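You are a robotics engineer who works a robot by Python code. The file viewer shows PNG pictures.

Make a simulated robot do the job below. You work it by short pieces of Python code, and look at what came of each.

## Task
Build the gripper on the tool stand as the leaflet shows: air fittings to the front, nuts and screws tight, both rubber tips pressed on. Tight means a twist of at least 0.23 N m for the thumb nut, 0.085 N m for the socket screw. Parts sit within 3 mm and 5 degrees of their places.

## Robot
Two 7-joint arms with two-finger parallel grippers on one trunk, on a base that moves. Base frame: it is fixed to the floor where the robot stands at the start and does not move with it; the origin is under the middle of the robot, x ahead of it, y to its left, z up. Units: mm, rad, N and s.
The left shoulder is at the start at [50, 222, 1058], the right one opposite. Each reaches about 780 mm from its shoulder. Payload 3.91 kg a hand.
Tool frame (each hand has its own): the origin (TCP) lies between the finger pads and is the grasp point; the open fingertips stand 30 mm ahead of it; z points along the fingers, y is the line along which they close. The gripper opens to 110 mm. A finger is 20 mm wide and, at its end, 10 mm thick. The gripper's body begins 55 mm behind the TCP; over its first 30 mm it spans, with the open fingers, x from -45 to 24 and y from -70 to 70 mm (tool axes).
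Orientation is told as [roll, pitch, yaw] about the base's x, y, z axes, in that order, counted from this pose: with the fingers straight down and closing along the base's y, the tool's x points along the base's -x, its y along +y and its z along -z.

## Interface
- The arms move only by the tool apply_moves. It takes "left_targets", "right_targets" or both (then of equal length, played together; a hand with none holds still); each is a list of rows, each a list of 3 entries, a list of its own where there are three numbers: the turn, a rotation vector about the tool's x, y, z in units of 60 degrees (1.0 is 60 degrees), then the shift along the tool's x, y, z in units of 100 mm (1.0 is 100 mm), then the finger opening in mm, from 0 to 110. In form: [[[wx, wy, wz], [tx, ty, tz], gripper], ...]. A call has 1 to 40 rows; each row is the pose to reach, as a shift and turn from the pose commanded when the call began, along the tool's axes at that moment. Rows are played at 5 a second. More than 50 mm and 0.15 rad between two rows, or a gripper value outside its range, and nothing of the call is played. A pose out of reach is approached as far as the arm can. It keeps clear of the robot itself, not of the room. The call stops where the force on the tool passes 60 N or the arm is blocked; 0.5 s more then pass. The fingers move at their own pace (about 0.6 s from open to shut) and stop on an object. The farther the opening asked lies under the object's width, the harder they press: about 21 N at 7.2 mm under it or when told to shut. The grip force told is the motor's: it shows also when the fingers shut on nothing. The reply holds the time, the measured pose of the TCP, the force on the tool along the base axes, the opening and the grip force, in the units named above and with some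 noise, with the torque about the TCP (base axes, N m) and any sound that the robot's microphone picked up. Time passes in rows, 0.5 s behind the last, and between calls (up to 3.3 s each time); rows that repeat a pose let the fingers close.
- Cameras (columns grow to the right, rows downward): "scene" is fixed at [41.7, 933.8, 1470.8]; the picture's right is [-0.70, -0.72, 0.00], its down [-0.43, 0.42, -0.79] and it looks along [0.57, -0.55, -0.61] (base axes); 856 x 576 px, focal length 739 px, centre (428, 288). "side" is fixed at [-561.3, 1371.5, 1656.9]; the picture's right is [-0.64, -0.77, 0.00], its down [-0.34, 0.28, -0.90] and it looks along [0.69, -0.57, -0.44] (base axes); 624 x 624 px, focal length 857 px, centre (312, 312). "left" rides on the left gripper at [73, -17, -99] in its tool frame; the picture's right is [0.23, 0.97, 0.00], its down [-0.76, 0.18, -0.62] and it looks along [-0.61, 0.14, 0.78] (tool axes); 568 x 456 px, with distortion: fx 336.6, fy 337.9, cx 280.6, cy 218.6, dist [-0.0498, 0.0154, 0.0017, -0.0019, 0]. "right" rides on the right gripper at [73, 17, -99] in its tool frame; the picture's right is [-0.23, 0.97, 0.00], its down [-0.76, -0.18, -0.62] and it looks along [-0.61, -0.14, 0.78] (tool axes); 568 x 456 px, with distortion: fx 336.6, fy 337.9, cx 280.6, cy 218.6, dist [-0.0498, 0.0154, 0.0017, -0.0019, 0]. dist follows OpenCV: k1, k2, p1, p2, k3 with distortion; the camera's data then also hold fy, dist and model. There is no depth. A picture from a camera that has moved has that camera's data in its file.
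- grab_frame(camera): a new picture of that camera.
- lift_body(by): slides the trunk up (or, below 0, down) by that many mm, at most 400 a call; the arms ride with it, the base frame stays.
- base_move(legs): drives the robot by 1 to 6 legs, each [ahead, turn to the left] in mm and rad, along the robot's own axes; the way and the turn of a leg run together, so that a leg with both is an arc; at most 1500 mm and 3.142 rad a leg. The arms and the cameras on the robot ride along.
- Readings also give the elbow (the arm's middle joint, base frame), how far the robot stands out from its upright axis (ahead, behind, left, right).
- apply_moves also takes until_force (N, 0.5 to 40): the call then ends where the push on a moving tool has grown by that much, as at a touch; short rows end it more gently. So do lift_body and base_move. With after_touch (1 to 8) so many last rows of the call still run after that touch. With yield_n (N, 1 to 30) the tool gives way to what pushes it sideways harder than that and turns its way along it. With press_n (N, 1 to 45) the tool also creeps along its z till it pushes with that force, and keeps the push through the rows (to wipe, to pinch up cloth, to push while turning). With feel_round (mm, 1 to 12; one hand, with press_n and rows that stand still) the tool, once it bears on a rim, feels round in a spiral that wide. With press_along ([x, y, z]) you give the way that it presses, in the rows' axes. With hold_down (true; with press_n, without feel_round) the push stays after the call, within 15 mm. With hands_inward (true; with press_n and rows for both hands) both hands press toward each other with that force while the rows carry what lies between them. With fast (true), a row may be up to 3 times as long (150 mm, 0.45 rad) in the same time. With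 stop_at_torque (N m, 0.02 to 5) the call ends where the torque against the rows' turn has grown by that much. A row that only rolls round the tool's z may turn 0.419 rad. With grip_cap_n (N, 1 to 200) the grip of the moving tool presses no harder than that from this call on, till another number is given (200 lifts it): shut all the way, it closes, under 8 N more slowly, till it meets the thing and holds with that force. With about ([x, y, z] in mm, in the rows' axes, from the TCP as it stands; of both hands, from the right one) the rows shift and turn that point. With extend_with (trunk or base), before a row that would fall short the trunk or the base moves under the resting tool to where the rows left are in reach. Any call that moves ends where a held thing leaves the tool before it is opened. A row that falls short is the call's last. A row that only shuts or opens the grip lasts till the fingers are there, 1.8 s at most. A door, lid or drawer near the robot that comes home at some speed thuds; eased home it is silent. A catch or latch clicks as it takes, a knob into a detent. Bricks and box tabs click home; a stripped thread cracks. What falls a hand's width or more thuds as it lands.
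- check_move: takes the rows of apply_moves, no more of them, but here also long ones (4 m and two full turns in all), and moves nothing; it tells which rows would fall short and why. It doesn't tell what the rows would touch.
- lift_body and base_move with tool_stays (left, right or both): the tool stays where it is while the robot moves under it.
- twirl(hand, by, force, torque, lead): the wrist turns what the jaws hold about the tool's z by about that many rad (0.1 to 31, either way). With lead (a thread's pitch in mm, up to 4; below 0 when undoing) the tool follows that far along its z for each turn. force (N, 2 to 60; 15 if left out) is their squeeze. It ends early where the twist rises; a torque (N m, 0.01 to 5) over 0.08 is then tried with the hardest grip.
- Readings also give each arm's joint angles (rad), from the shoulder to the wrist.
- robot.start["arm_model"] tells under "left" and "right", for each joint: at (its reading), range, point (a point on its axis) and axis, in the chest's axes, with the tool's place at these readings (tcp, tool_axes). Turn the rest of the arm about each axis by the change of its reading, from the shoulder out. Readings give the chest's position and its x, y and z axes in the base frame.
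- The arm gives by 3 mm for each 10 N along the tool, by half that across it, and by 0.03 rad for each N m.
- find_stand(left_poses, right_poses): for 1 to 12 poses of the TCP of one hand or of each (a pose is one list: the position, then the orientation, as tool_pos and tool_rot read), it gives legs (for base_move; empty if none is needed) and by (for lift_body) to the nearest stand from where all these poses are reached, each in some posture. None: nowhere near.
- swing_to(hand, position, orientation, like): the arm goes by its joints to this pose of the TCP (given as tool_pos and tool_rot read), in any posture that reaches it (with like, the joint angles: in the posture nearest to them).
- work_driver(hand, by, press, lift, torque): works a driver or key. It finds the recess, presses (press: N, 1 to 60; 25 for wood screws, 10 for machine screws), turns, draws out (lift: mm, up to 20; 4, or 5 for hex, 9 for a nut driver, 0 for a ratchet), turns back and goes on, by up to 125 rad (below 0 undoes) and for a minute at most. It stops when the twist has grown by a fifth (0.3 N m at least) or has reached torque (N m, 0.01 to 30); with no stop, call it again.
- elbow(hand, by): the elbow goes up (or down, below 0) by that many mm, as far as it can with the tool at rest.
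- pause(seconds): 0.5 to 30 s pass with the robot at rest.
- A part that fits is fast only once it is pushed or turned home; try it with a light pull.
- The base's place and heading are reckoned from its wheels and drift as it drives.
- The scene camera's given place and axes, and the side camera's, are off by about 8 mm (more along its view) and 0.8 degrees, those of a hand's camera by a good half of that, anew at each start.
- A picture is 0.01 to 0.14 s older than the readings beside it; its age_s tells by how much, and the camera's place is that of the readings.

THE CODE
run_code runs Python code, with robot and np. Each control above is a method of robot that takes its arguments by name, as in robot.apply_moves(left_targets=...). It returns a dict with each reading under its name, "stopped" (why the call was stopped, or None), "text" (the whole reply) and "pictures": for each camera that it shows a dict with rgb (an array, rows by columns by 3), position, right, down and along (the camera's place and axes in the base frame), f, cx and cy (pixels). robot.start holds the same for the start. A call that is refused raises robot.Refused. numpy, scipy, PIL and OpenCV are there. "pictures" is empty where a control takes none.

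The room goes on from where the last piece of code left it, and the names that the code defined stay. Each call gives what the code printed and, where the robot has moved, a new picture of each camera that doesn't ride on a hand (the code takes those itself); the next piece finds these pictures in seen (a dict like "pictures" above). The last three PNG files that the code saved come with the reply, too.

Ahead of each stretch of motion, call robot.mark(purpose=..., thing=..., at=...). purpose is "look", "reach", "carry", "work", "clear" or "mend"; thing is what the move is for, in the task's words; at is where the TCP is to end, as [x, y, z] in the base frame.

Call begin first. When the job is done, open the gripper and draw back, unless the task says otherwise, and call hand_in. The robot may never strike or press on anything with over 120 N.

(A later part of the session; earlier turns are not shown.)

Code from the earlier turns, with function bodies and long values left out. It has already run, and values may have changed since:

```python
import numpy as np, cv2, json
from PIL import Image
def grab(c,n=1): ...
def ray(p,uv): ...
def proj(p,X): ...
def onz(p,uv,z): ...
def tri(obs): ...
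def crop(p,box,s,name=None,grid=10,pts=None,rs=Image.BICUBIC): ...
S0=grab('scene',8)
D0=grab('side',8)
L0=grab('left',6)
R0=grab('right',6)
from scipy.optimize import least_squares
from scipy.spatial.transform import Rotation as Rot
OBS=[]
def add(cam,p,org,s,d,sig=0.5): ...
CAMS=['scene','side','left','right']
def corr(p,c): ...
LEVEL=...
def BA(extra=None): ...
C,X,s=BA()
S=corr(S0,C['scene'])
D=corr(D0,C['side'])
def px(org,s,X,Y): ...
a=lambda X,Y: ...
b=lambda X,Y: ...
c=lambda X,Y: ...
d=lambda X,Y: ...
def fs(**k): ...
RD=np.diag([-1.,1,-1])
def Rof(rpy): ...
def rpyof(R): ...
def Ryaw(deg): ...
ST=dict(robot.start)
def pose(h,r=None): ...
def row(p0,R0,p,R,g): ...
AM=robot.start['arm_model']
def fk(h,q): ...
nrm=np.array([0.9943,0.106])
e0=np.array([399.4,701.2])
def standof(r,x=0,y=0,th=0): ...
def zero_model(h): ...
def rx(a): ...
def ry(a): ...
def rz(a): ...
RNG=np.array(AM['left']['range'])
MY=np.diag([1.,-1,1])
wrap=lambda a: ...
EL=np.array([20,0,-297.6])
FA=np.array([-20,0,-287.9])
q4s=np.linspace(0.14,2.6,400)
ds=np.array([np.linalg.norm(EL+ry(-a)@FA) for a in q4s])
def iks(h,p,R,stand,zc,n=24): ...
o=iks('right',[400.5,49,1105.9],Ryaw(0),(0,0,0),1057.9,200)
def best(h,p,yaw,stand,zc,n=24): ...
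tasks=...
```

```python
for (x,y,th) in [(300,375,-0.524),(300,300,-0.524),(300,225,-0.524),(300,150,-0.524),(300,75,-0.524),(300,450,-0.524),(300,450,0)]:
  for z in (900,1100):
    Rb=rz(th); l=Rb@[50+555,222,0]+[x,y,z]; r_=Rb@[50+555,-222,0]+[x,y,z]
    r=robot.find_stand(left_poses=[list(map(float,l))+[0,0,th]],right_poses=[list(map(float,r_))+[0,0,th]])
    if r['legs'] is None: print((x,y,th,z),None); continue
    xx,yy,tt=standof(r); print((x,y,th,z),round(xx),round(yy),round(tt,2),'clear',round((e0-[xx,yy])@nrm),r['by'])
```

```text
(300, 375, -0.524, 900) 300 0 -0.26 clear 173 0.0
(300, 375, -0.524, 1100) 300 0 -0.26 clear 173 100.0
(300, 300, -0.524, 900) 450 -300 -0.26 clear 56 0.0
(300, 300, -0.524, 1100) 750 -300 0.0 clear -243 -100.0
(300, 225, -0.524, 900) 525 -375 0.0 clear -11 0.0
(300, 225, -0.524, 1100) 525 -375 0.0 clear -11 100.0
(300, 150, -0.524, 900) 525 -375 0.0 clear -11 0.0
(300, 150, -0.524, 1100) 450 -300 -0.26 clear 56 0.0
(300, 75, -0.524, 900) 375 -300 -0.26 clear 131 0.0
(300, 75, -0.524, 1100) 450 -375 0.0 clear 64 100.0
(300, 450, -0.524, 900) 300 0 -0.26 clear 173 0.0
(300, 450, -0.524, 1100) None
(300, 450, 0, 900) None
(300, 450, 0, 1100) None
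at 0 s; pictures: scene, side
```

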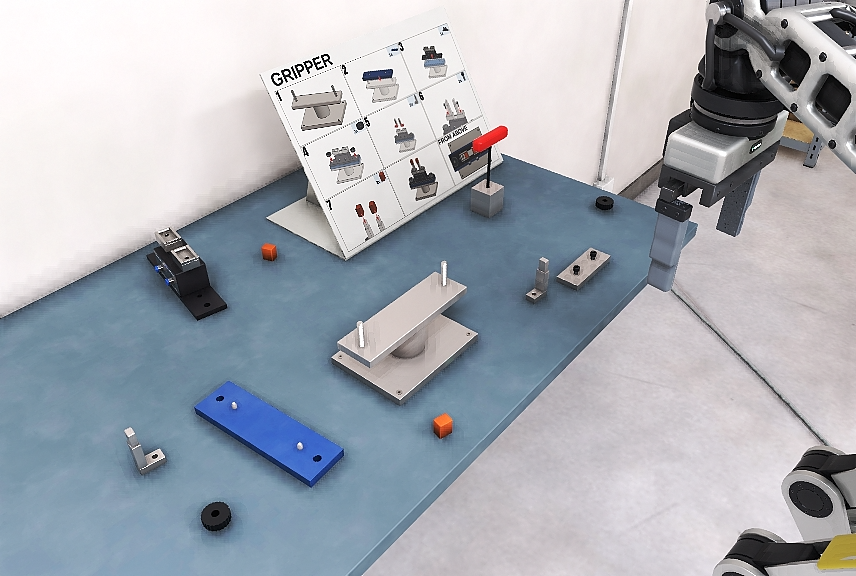

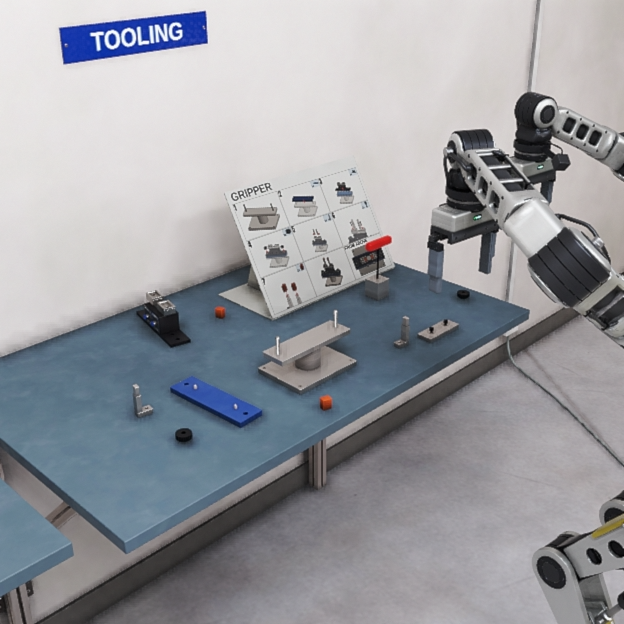

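```python
for th in (-0.262,-0.524,-0.785):
 for (x,y) in [(300,-75),(300,0),(300,75),(300,150),(300,225),(300,300),(300,375),(225,375),(225,450),(225,525),(225,600),(225,750),(225,900)]:
    z=900
    Rb=rz(th); l=Rb@[50+570,222,0]+[x,y,z]; r_=Rb@[50+570,-222,0]+[x,y,z]
    r=robot.find_stand(left_poses=[list(map(float,l))+[0,0,th]],right_poses=[list(map(float,r_))+[0,0,th]])
    if r['legs'] is None: print((x,y,th),round((e0-[x,y])@nrm),None); continue
    xx,yy,tt=standof(r); print((x,y,th),round((e0-[x,y])@nrm),'->',round(xx),round(yy),round(tt,2),'clear',round((e0-[xx,yy])@nrm),r['by'])
```

```text
(300, -75, -0.262) 181 -> 525 -375 0.0 clear -11 0.0
(300, 0, -0.262) 173 -> 525 -375 0.0 clear -11 0.0
(300, 75, -0.262) 165 -> 450 -300 -0.26 clear 56 0.0
(300, 150, -0.262) 157 -> 600 -375 0.0 clear -85 0.0
(300, 225, -0.262) 149 -> 675 -301 0.0 clear -168 100.0
(300, 300, -0.262) 141 -> 675 -301 0.26 clear -168 0.0
(300, 375, -0.262) 133 None
(225, 375, -0.262) 208 -> 300 150 0.0 clear 157 0.0
(225, 450, -0.262) 200 -> 300 225 0.0 clear 149 0.0
(225, 525, -0.262) 192 -> 300 300 0.0 clear 141 0.0
(225, 600, -0.262) 184 -> 300 375 0.0 clear 133 0.0
(225, 750, -0.262) 168 -> 226 600 -0.26 clear 184 0.0
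(225, 900, -0.262) 152 -> 225 750 -0.26 clear 168 0.0
(300, -75, -0.524) 181 -> 450 -375 0.0 clear 64 0.0
(300, 0, -0.524) 173 -> 375 -300 -0.26 clear 131 0.0
(300, 75, -0.524) 165 -> 450 -375 0.0 clear 64 0.0
(300, 150, -0.524) 157 -> 525 -375 0.0 clear -11 0.0
(300, 225, -0.524) 149 -> 525 -375 0.0 clear -11 0.0
(300, 300, -0.524) 141 -> 450 -300 -0.26 clear 56 0.0
(300, 375, -0.524) 133 -> 300 0 -0.26 clear 173 0.0
(225, 375, -0.524) 208 -> 300 0 -0.26 clear 173 0.0
(225, 450, -0.524) 200 -> 300 0 -0.26 clear 173 0.0
(225, 525, -0.524) 192 -> 300 0 -0.26 clear 173 0.0
(225, 600, -0.524) 184 -> 300 225 0.0 clear 149 0.0
(225, 750, -0.524) 168 -> 300 375 0.0 clear 133 0.0
(225, 900, -0.524) 152 -> 300 375 0.0 clear 133 0.0
(300, -75, -0.785) 181 -> 375 -375 -0.26 clear 138 0.0
(300, 0, -0.785) 173 -> 375 -300 -0.26 clear 131 0.0
(300, 75, -0.785) 165 -> 300 -225 -0.52 clear 197 0.0
(300, 150, -0.785) 157 -> 375 -375 0.0 clear 138 0.0
(300, 225, -0.785) 149 -> 375 -300 0.0 clear 131 0.0
(300, 300, -0.785) 141 -> 300 -225 -0.52 clear 197 0.0
(300, 375, -0.785) 133 -> 300 -225 -0.52 clear 197 0.0
(225, 375, -0.785) 208 -> 300 -150 0.0 clear 189 0.0
(225, 450, -0.785) 200 -> 300 -75 0.0 clear 181 0.0
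(225, 525, -0.785) 192 -> 300 0 0.0 clear 173 0.0
(225, 600, -0.785) 184 -> 300 75 0.0 clear 165 0.0
(225, 750, -0.785) 168 -> 300 225 0.0 clear 149 0.0
(225, 900, -0.785) 152 -> 300 375 0.0 clear 133 0.0
at 0 s; pictures: scene, side
```

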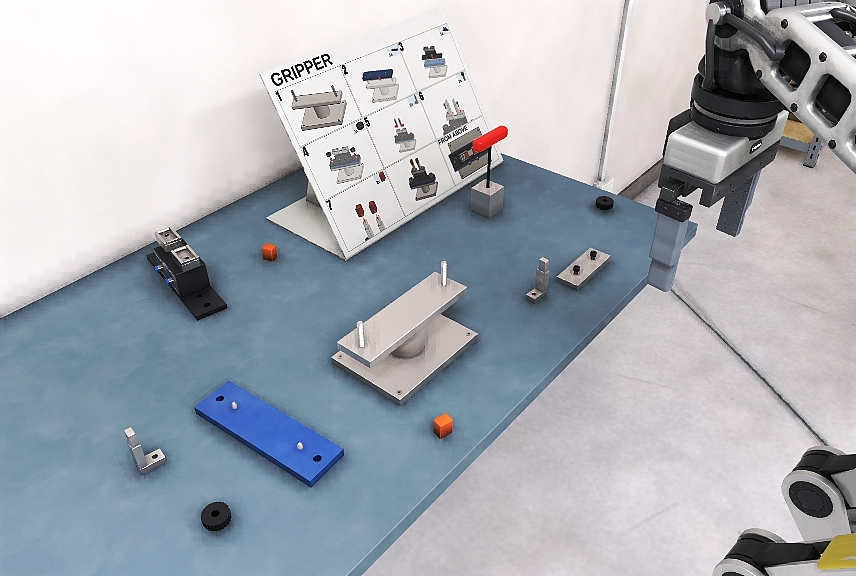

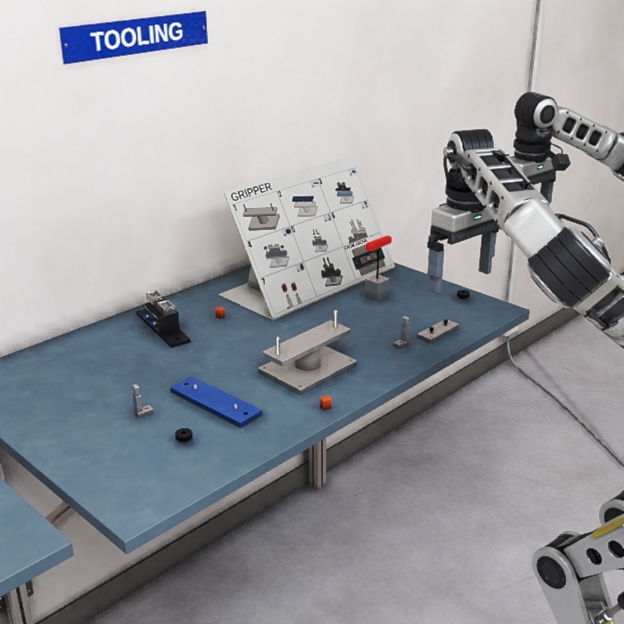

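```python
st=(257,440,-0.33)
for zc in (1058,1100,1130,1160,1200,1235):
    m=np.array([best(h,p,yw,st,zc,40)[0] for h,p,yw in tasks]); print(zc,' '.join('%.2f'%v for v in m))
for h,p,yw in tasks[:4]: print(p,best(h,p,yw,st,1120,40))
from scipy.optimize import fsolve
def legs_of(v): return [[50,v[0]],[v[1],0],[150,-0.33-v[0]],[50,0]]
v=fsolve(lambda v:np.array(standof({'legs':legs_of(v)})[:2])-st[:2],[1.3,400]); LEGS=[[float(a),float(t)] for a,t in legs_of(v)]; print(LEGS,standof({'legs':LEGS}))
```

```text
1058 0.05 0.25 0.55 0.23 -0.03 0.13 0.38 0.33 0.59 0.62 0.55 0.39 0.37 0.34 0.18 0.40 0.12
1100 0.10 0.26 0.54 0.25 0.01 0.10 0.37 0.27 0.59 0.70 0.56 0.40 0.40 0.44 0.20 0.42 0.15
1130 0.14 0.26 0.48 0.26 0.06 0.09 0.37 0.25 0.51 0.71 0.56 0.43 0.43 0.46 0.20 0.44 0.17
1160 0.20 0.26 0.39 0.26 0.11 0.10 0.43 0.23 0.39 0.77 0.56 0.46 0.47 0.51 0.21 0.44 0.18
1200 0.28 0.29 -9.00 0.26 0.21 0.13 0.37 0.23 -9.00 0.83 0.55 0.53 0.54 0.58 0.20 0.44 0.21
1235 0.37 0.32 -9.00 0.29 0.30 0.17 0.47 0.25 -9.00 0.86 0.55 0.60 0.61 0.59 0.20 0.44 0.25
(609, 652, 832) (np.float64(0.1265729079735145), array([-0.17,  1.4 , -0.19,  2.39,  1.19, -1.46,  1.34]), array([ 480.75,  907.37, 1062.3 ]))
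(598, 438, 950) (np.float64(0.2606938035762125), array([ 1.43,  0.67, -1.35,  2.22,  1.56, -1.75, -2.74]), array([ 661.79,  714.95, 1089.82]))
(944, 570, 865) (np.float64(0.5048185891951799), array([ 1.56,  0.46, -1.99,  0.54,  1.93, -1.35,  0.26]), array([ 673.68,  654.82, 1109.94]))
(598, 438, 990) (np.float64(0.25483971326906985), array([ 1.57,  0.67, -1.35,  2.2 ,  1.71, -1.75, -2.73]), array([ 663.7 ,  713.65, 1125.35]))
[[50.0, 1.4022261458277188], [364.2973359703537, 0.0], [150.0, -1.7322261458277188], [50.0, 0.0]] (np.float64(256.99999999999847), np.float64(440.0000000000008), -0.33000000000000007)
at 0 s; pictures: none, as the robot has not moved
```

```python
LOG=[]
def upd(r,show=True):
    global ST
    ST=dict(ST); ST.update({k:v for k,v in r.items() if k!='pictures'}); LOG.append(r['text'])
    if show: print(r['text'])
    return r
robot.mark(purpose='reach',thing='blue adapter plate',at=[637,690,1190])
upd(robot.lift_body(by=75),False)
r=upd(robot.base_move(legs=LEGS))
L1=grab('left',4); R1=grab('right',4)
Image.fromarray(L1['rgb']).resize((1136,912),Image.BICUBIC).save('l.png')
Image.fromarray(R1['rgb']).resize((1136,912),Image.BICUBIC).save('r.png')
```

```text
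clock: 12.2
left_tool_pos: [653.6, 671.2, 1190.3]
left_tool_rot: [0.002, -0.002, -0.366]
left_wrist_force: [0.6, 0.3, -0.1]
left_wrist_torque: [-0.01, 0.07, 0.01]
left_gripper_width: 110.2
left_finger_force: 0.1
left_joint angles: [0.316, 2.159, 0.192, 1.92, 2.306, -1.819, 0.408]
left_elbow: [445.2, 852.6, 1295.2]
right_tool_pos: [653.6, 324.8, 1181.3]
right_tool_rot: [-0.001, -0.001, -0.367]
right_wrist_force: [0.7, -0.1, 0.3]
right_wrist_torque: [-0.01, 0.03, -0.01]
right_gripper_width: 110.2
right_finger_force: 0.0
right_joint angles: [1.934, -0.017, -1.206, 1.213, 1.815, -2.016, 1.353]
right_elbow: [495.1, 124.1, 1243.9]
trunk travel left (down, up): [-372.0, 110.0]
robot x, y, heading: [263.1, 419.5, -0.369]
stands out: [446.0, 293.0, 540.0, 293.0]
chest position: [262.7, 423.4, 1130.7]
chest axes: [[0.9333, -0.3591, -0.0005], [0.3591, 0.9333, 0.0], [0.0005, -0.0002, 1.0]]
at 12 s; pictures: scene, side, l.png, r.png
```

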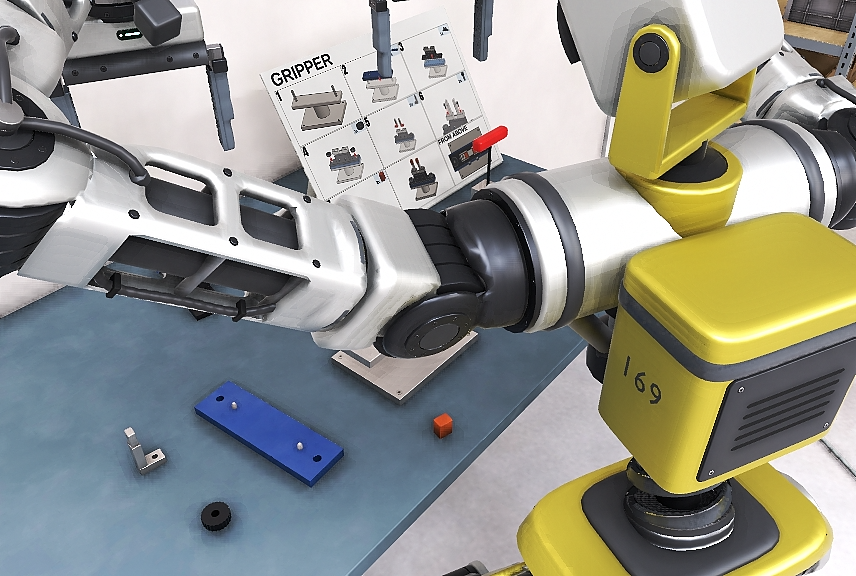

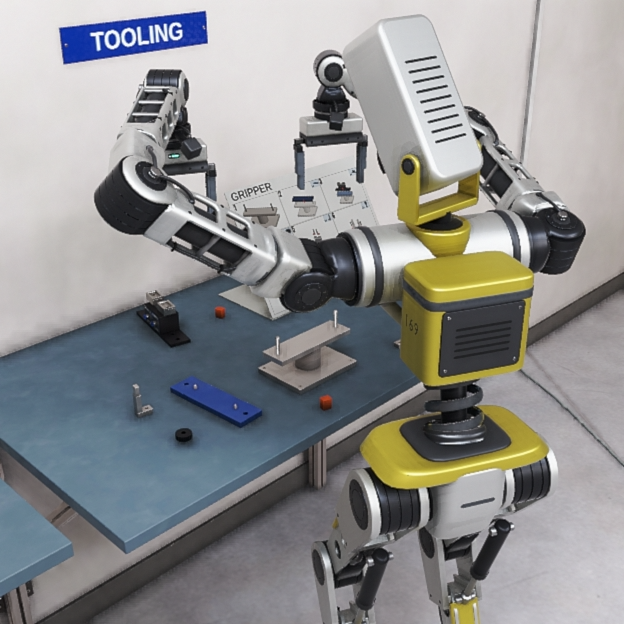

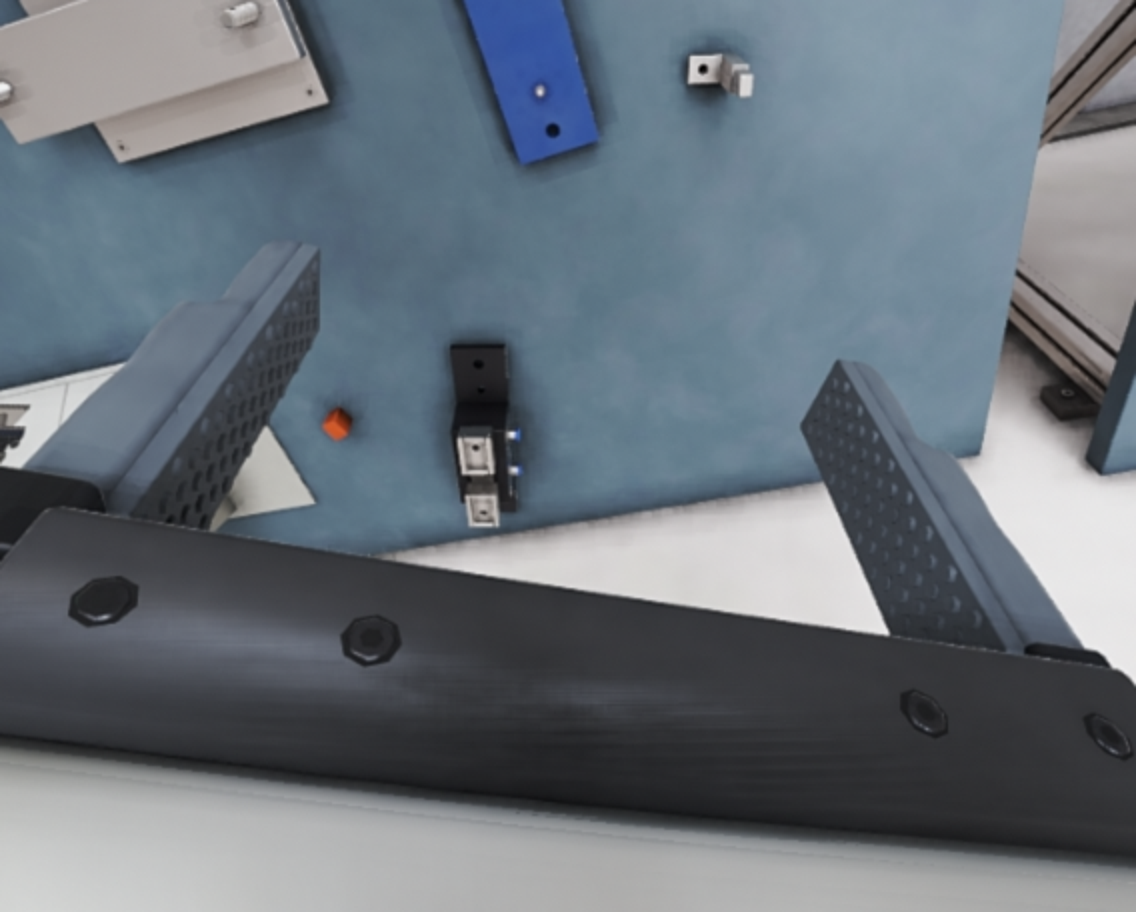

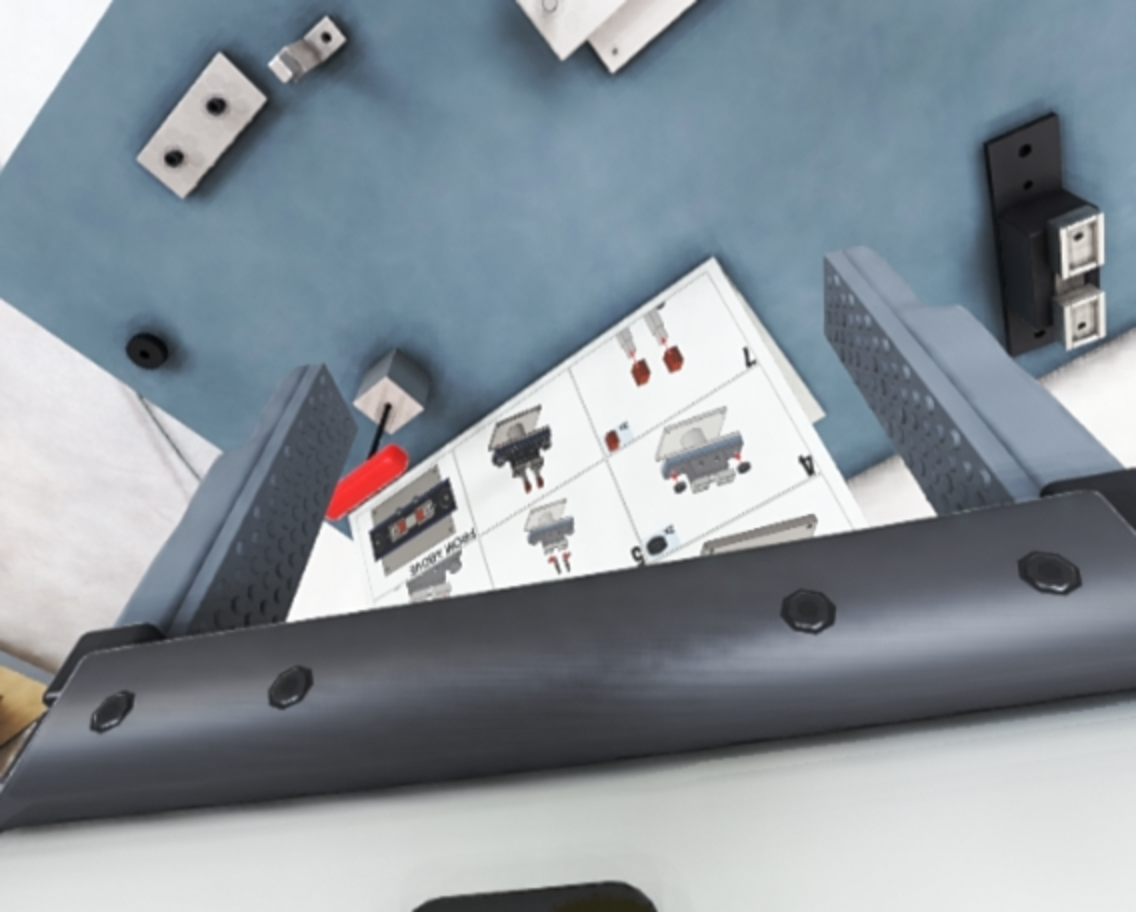

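```python
def grab(c,n=6,ret=False):
    ps=[];rs=[]
    for i in range(n):
        r=robot.grab_frame(camera=c); ps.append(r['pictures'][c]); rs.append(r)
    p=dict(ps[-1]); p['rgb']=np.clip(np.mean([q['rgb'].astype(float) for q in ps],0)+0.5,0,255).astype(np.uint8)
    for k in('position','right','down','along'): p[k]=np.mean([q[k] for q in ps],0)
    p['sd']=(np.std([q['position'] for q in ps],0),np.std([q['along'] for q in ps],0)*1000); p['cam']=c
    if ret: return p,rs
    return p
L1,rs=grab('left',10,True); R1=grab('right',10)
print(L1['sd'],rs[0].keys()); print(rs[0]['text'])
crop(L1,(0,0,400,110),4,'a.png',20)
crop(L1,(150,160,290,280),9,'b.png',10)
crop(R1,(50,0,360,270),4,'c.png',20)
```

```text
(array([0., 0., 0.]), array([0., 0., 0.])) dict_keys(['stopped', 'text', 'taken', 'pictures'])
taken
at 12 s; pictures: a.png, b.png, c.png
```

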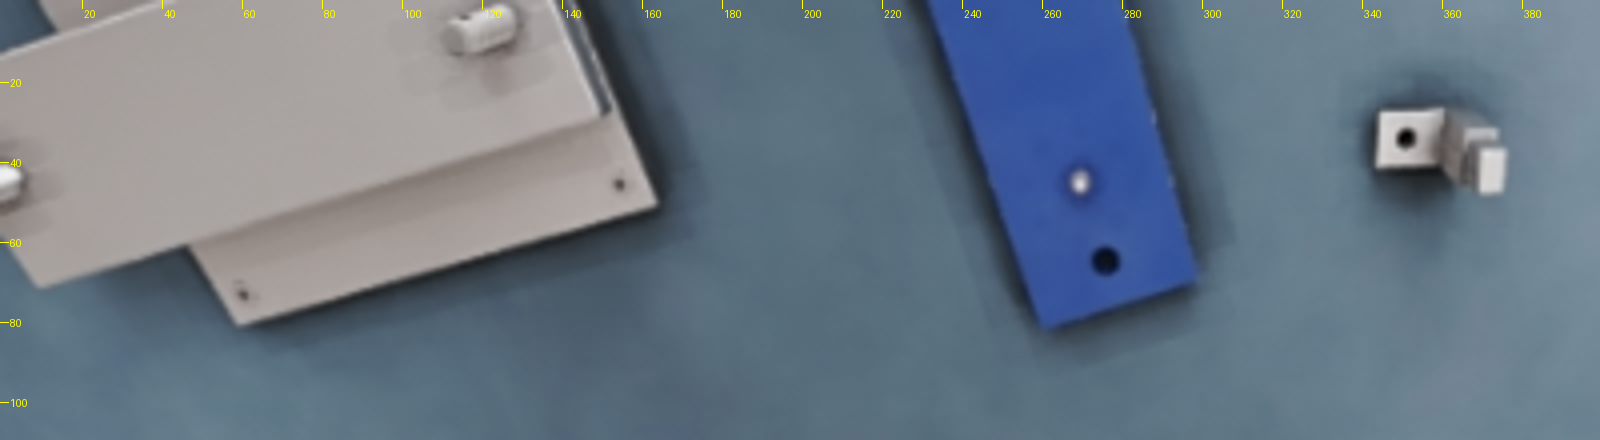

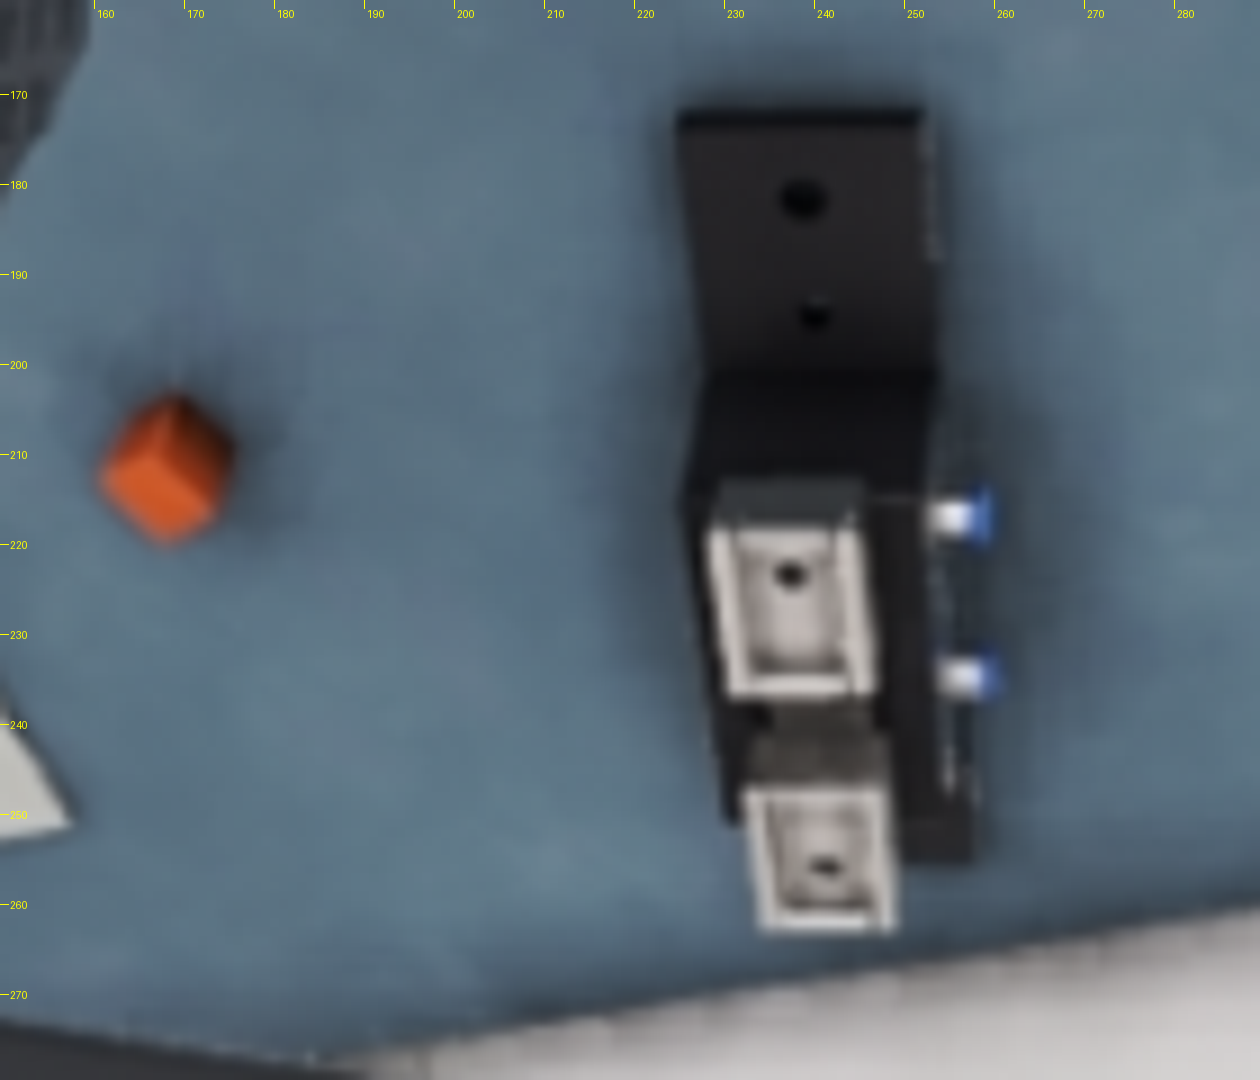

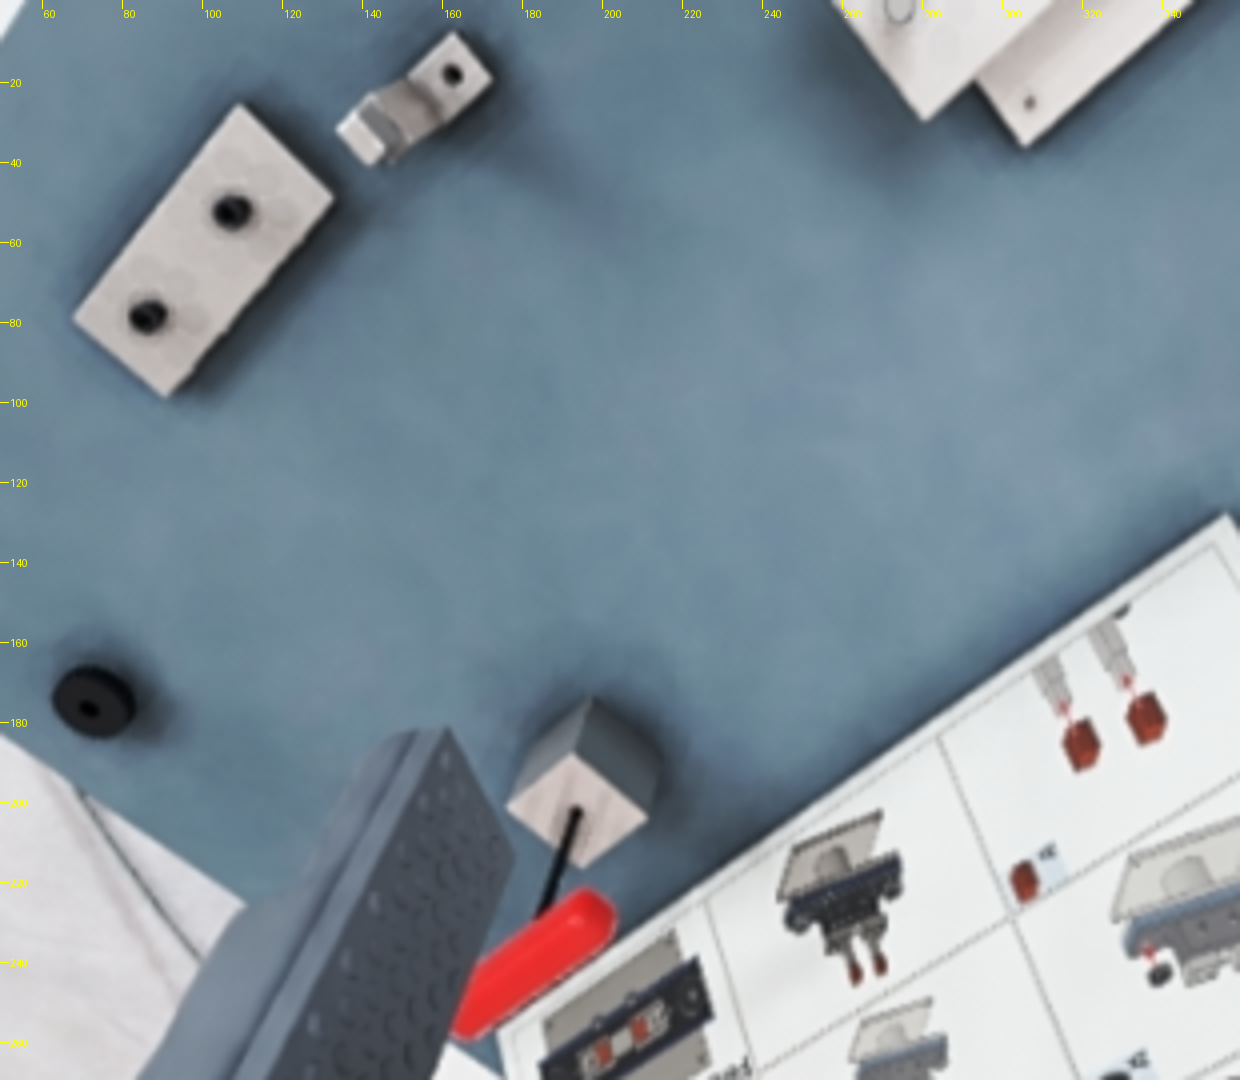

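```python
crop(R1,(480,45,568,190),8,'a.png',10)
im=crop(R1,(170,120,440,310),5,None,0).rotate(180-28,Image.BICUBIC,expand=False); im.save('b.png')
S1=grab('scene',3); D1=grab('side',3)
crop(D1,(300,380,580,624),4,'c.png',20)
```

```text
at 12 s; pictures: a.png, b.png, c.png
```

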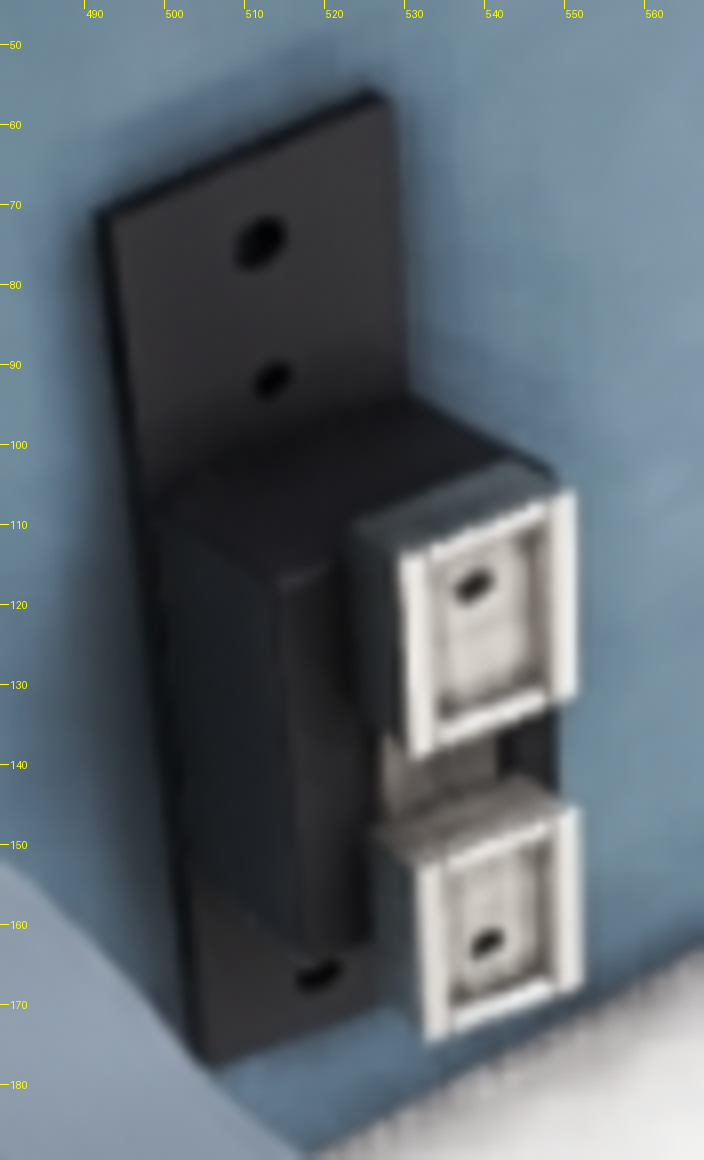

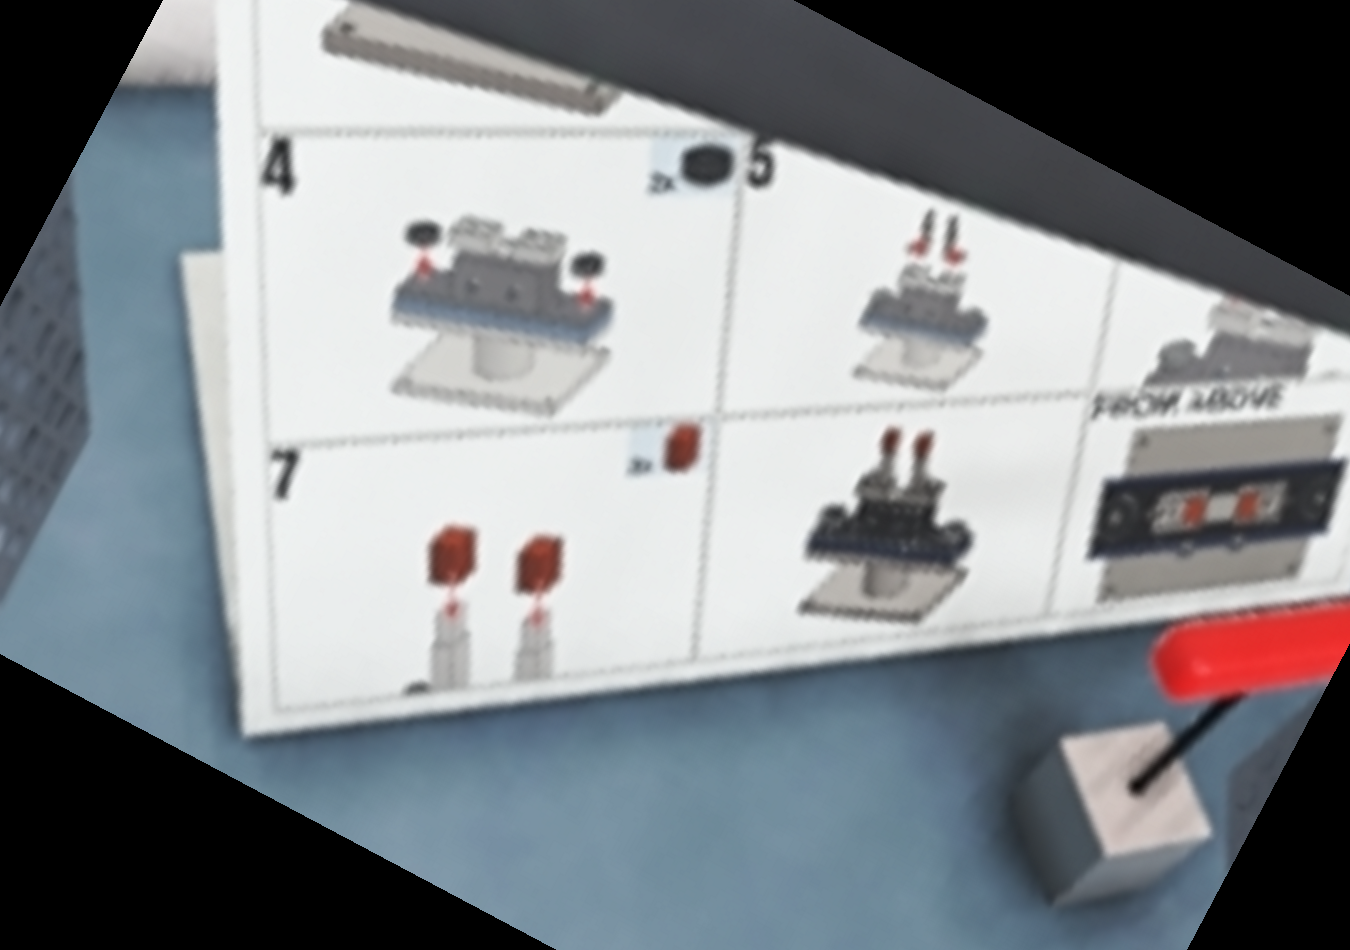

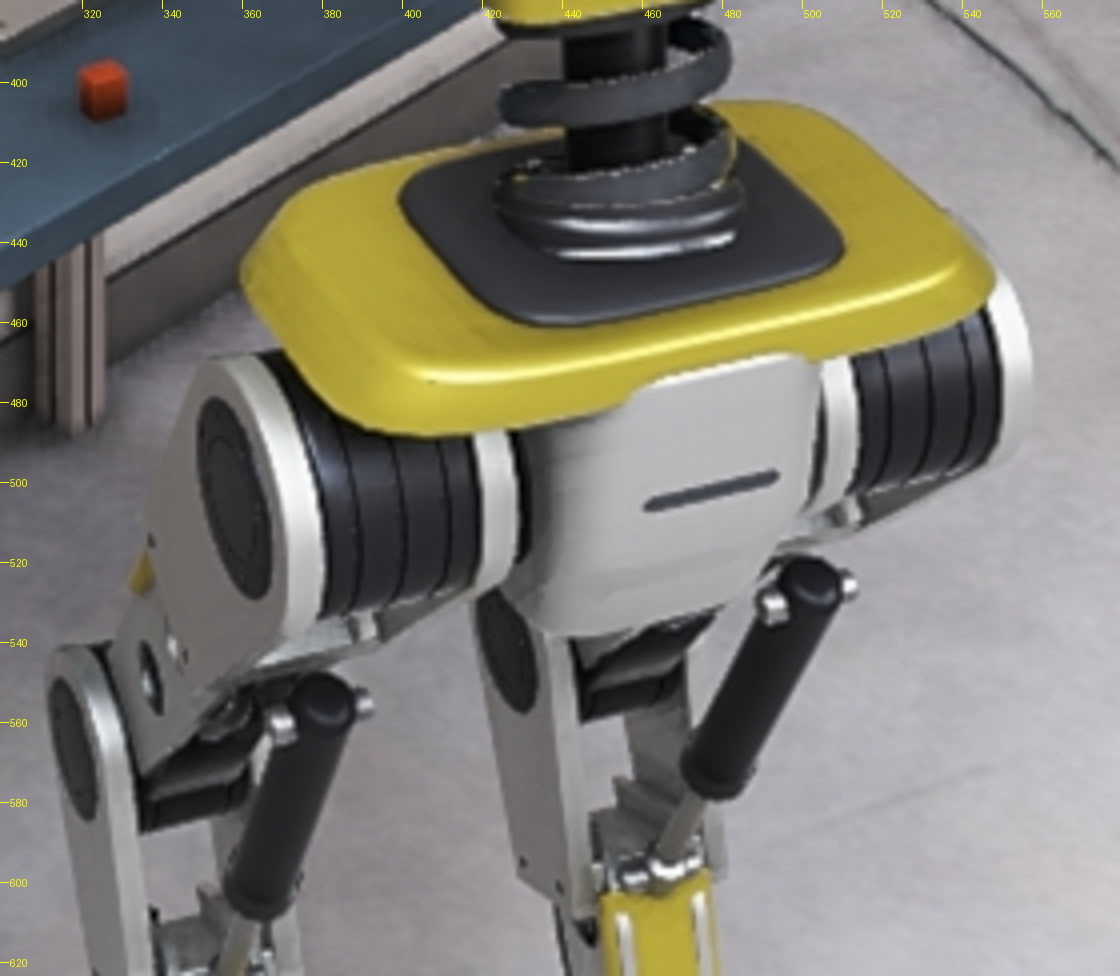

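```python
for p in (S0,D0,L0,R0): p['old']=True
add('left',L1,(0,0),4,dict(sFR=(38,288),sFL=(604,116),pFR=(238,326),pFL=(658,205),qFR=(244,295),qFL=(619,184),stL=(458,39),bA=(1042,329),bB=(1198,280),bh1=(1105,261),f1hole=(1406,138),f1top=(1492,170)))
add('left',L1,(150,160),9,dict(t2=(160,492),gh=(803,199),gp=(815,315),jh1=(791,574),jh2=(825,866),j1NR=(709,531),j1NL=(859,529),j1FR=(730,696),j1FL=(877,693),j2NR=(744,790),j2NL=(888,788),j2FR=(760,932),j2FL=(897,931)))
add('right',R1,(50,0),4,dict(wNL=(240,103),wFL=(334,198),wFR=(166,397),wNR=(73,317),sc1=(228,212),sc2=(143,317),f2hole=(453,74),f2top=(360,140),sFR=(925,122),pFR=(1025,147),qFR=(1030,103),n2=(89,708),kNL=(574,752),kFL=(647,818),kNR=(506,806),kc=(577,812)))
add('right',R1,(480,45),8,dict(gh=(261,242),gp=(272,380),jh1=(474,586),jh2=(487,942),j1NR=(399,558),j1NL=(575,489),j1FR=(411,759),j1FL=(577,694),j2NR=(416,867),j2NL=(579,805),j2FR=(426,1042),j2FL=(583,984)))
add('scene',S0,(135,215),11,dict(gp=(712,889),jh1=(571,471),jh2=(349,220)))
add('scene',S0,(450,110),6,dict(kNL=(243,514),kFL=(129,467),kNR=(325,460),kc=(228,463)))
LEVEL+= [['gh','gp'],['jh1','jh2'],['j1NR','j1NL','j1FR','j1FL','j2NR','j2NL','j2FR','j2FL'],['kNL','kFL','kNR','kc']]
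LEVEL[2]+=['pFR','qFR']
PIV=np.array([263,421,0.])
def oldT(p,T):
    q=dict(p); Rz_=rz(T[2]); q['position']=Rz_@(np.array(p['position'])-PIV)+PIV+[T[0],T[1],0]
    for k in('right','down','along'): q[k]=Rz_@p[k]
    return q
XPREV={}; EXTRA=[]
def BA(verbose=True):
    global C,X,T,PC
    names=sorted({o[2] for o in OBS}); ni={n:i for i,n in enumerate(names)}
    pics=[];[pics.append((o[0],o[1])) for o in OBS if not any(o[1] is q[1] for q in pics)]
    grp=[[o for o in OBS if o[1] is p] for _,p in pics]
    gi=[np.array([ni[o[2]] for o in g]) for g in grp]; guv=[np.array([o[3] for o in g]) for g in grp]; gs=[np.array([o[4] for o in g])[:,None] for g in grp]
    def init(n):
        if n in XPREV: return XPREV[n]
        return tri([(o[1],o[3]) for o in OBS if o[2]==n])[0]
    X0=np.array([init(n) for n in names]); npic=len(pics); o1=27+6*npic
    def res(x):
        Cc={c:x[6*i:6*i+6] for i,c in enumerate(CAMS)}; Tt=x[24:27]; XX=x[o1:].reshape(-1,3); r=[]
        for j,(cam,p) in enumerate(pics):
            pc=x[27+6*j:33+6*j]
            q=corr(p,Cc[cam]+pc)
            if p.get('old'): q=oldT(q,Tt)
            r.append(((np.atleast_2d(proj(q,XX[gi[j]]))-guv[j])/gs[j]).ravel())
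            r.append(pc/np.array([PN]*3+[PR]*3))
        for c_ in CAMS:
            f=1 if c_ in('scene','side') else 0.55
            r+=[Cc[c_][:3]/(np.array([5,5,9])*f),Cc[c_][3:]/(0.009*f)]
        r.append(Tt/[20,20,0.05])
        for g in LEVEL:
            z=np.array([XX[ni[k],2] for k in g if k in ni])
            if len(z): r.append((z-z.mean())/0.2)
        Xd=dict(zip(names,XX))
        for e in EXTRA: r.append(np.atleast_1d(e(Xd,Cc)))
        return np.concatenate(r)
    x0=np.r_[np.concatenate([C[c_] for c_ in CAMS]),T,np.zeros(6*npic),X0.ravel()]
    s=least_squares(res,x0,x_scale=np.r_[np.tile([1,1,1,.002,.002,.002],4),1,1,.002,np.tile([.3,.3,.3,.001,.001,.001],npic),np.ones(X0.size)],loss='soft_l1',f_scale=2,max_nfev=30)
    C={c_:s.x[6*i:6*i+6] for i,c_ in enumerate(CAMS)}; T=s.x[24:27]; X=dict(zip(names,s.x[o1:].reshape(-1,3))); XPREV.update(X)
    PC={id(p):s.x[27+6*j:33+6*j] for j,(_,p) in enumerate(pics)}
    sd=np.sqrt(np.diag(np.linalg.pinv(s.jac.T@s.jac)))
    if verbose:
        print('cost',round(s.cost,1),len(s.fun),'T',T[:2],np.degrees(T[2]).round(2))
        for i,c_ in enumerate(CAMS): print(c_,C[c_][:3],np.degrees(C[c_][3:]),'sd',sd[6*i:6*i+3],np.degrees(sd[6*i+3:6*i+6]))
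    return s
def cp(p,cam=None):
    cam=cam or p['cam']; q=corr(p,C[cam]+PC.get(id(p),0))
    return oldT(q,T) if (p.get('old') or cam in('scene','side')) else q
S0['cam']='scene';D0['cam']='side';L0['cam']='left';R0['cam']='right'
PN,PR=0.3,0.001; T=np.zeros(3)
s=BA()
for k in X: print(k,X[k],end='; ')
pL,RL=pose('left'); print('\n',RL.T@(L1['position']-pL),RL.T@L1['along'],RL.T@L1['right'])
pL,RL=pose('left',robot.start); print(RL.T@(L0['position']-pL),RL.T@L0['along'],RL.T@L0['right'])
```

```text
cost 30.5 403 T [ 8.54 -7.15] -0.47
scene [-3.22 -6.58 11.33] [-0.28  0.05  0.03] sd [2.91 2.86 4.04] [0.15 0.15 0.14]
side [ 0.88  0.01 -5.63] [-0.31 -0.29 -0.15] sd [3.88 3.61 7.38] [0.14 0.16 0.14]
left [-1.52 -0.8   1.46] [ 0.12 -0.05 -0.26] sd [2.16 2.07 3.15] [0.17 0.16 0.15]
right [ 1.56 -1.52 -3.52] [0.4  0.04 0.18] sd [2.37 2.27 3.35] [0.24 0.15 0.15]
bA [714.18 631.29 810.13]; bB [704.74 685.8  810.1 ]; bC [518.51 653.05 810.14]; bD [528.11 599.01 810.07]; bh1 [695.5  655.85 810.17]; bh2 [538.81 629.04 810.19]; f1hole [670.48 756.75 809.4 ]; f1top [671.92 772.72 862.4 ]; f2hole [556.18 219.72 809.43]; f2top [556.5  203.6  862.38]; gh [871.51 567.17 806.45]; gp [897.34 563.76 806.43]; j1FL [941.4  572.12 867.54]; j1FR [938.16 545.64 867.57]; j1NL [903.   576.86 867.56]; j1NR [899.49 550.51 867.56]; j2FL [1002.99  564.61  867.57]; j2FR [999.67 537.87 867.58]; j2NL [964.42 569.56 867.54]; j2NR [961.04 542.88 867.56]; jh1 [913.94 561.75 864.32]; jh2 [986.94 552.63 864.32]; kFL [787.37 103.36 843.92]; kNL [747.7  100.63 843.93]; kNR [751.16  61.14 843.92]; kc [769.28  82.18 843.92]; n1 [552.49 750.87 815.21]; n2 [630.05 -64.5  815.23]; pFL [656.71 513.4  810.7 ]; pFR [672.85 354.21 810.74]; pNL [538.38 501.18 810.76]; pNR [554.3  342.86 810.69]; qFL [649.56 503.3  810.77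]; qFR [663.28 362.   810.75]; qNL [549.22 493.26 810.77]; qNR [562.56 352.45 810.8 ]; sFL [623.57 525.08 865.4 ]; sFR [642.16 336.81 865.45]; sNL [569.07 519.52 865.37]; sNR [587.94 331.36 865.42]; sc1 [543.27 136.54 821.4 ]; sc2 [547.95  86.86 821.39]; stL [598.03 508.2  901.7 ]; stR [614.2  348.33 901.68]; t1 [471.86 494.52 822.13]; t2 [910.56 431.54 822.15]; wFL [558.91 163.05 810.04]; wFR [568.45  63.7  810.04]; wNL [523.31 159.79 810.04]; wNR [532.58  60.63 810.03]; 
 [ 72.07 -16.9  -98.28] [-0.61  0.14  0.78] [0.23 0.97 0.  ]
[ 72.74 -17.76 -98.81] [-0.61  0.14  0.78] [0.23 0.97 0.  ]
at 12 s; pictures: none, as the robot has not moved
```

```python
for h,p in(('left',L0),('right',R0)):
    Rt=np.array(AM[h]['tool_axes']).T
    print(h,Rt.T@np.array(p['right']),np.round(Rt.T@np.stack([p['right'],p['down'],p['along']],1),4).tolist())
def mosaic(ims,name,cols=2):
    w=max(i.width for i in ims);h=max(i.height for i in ims);rows_=(len(ims)+cols-1)//cols
    M=Image.new('RGB',(w*cols,h*rows_))
    for k,i in enumerate(ims): M.paste(i,((k%cols)*w,(k//cols)*h))
    M.save(name)
def tipc(h,p,r,w=110.2):
    pt,Rt=pose(h,r); return proj(cp(p),[pt+Rt@[x,y*w/2,30] for y in(-1,1) for x in(-10,10)])
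tl=tipc('left',L1,ST); tr=tipc('right',R1,ST); print(tl,tr)
mosaic([crop(L0,(115,110,185,180),10,None,10,tl),crop(L0,(385,165,455,235),10,None,10,tl),crop(L1,(115,110,185,180),10,None,10,tl),crop(L1,(385,165,455,235),10,None,10,tl)],'a.png')
mosaic([crop(R0,(125,165,195,235),10,None,10,tr),crop(R0,(385,110,455,180),10,None,10,tr),crop(R1,(125,165,195,235),10,None,10,tr),crop(R1,(385,110,455,180),10,None,10,tr)],'b.png')
```

```text
left [0.23 0.97 0.  ] [[0.2268, -0.7612, -0.6075], [0.9739, 0.1781, 0.1404], [0.0013, -0.6235, 0.7817]]
right [-0.23  0.97 -0.  ] [[-0.2276, -0.7611, -0.6074], [0.9738, -0.1788, -0.1408], [-0.0014, -0.6235, 0.7817]]
[[155.31 164.21]
 [155.77 120.58]
 [393.29 211.93]
 [412.59 176.66]] [[171.53 217.37]
 [153.08 183.51]
 [401.29 171.97]
 [400.4  130.68]]
at 12 s; pictures: a.png, b.png
```

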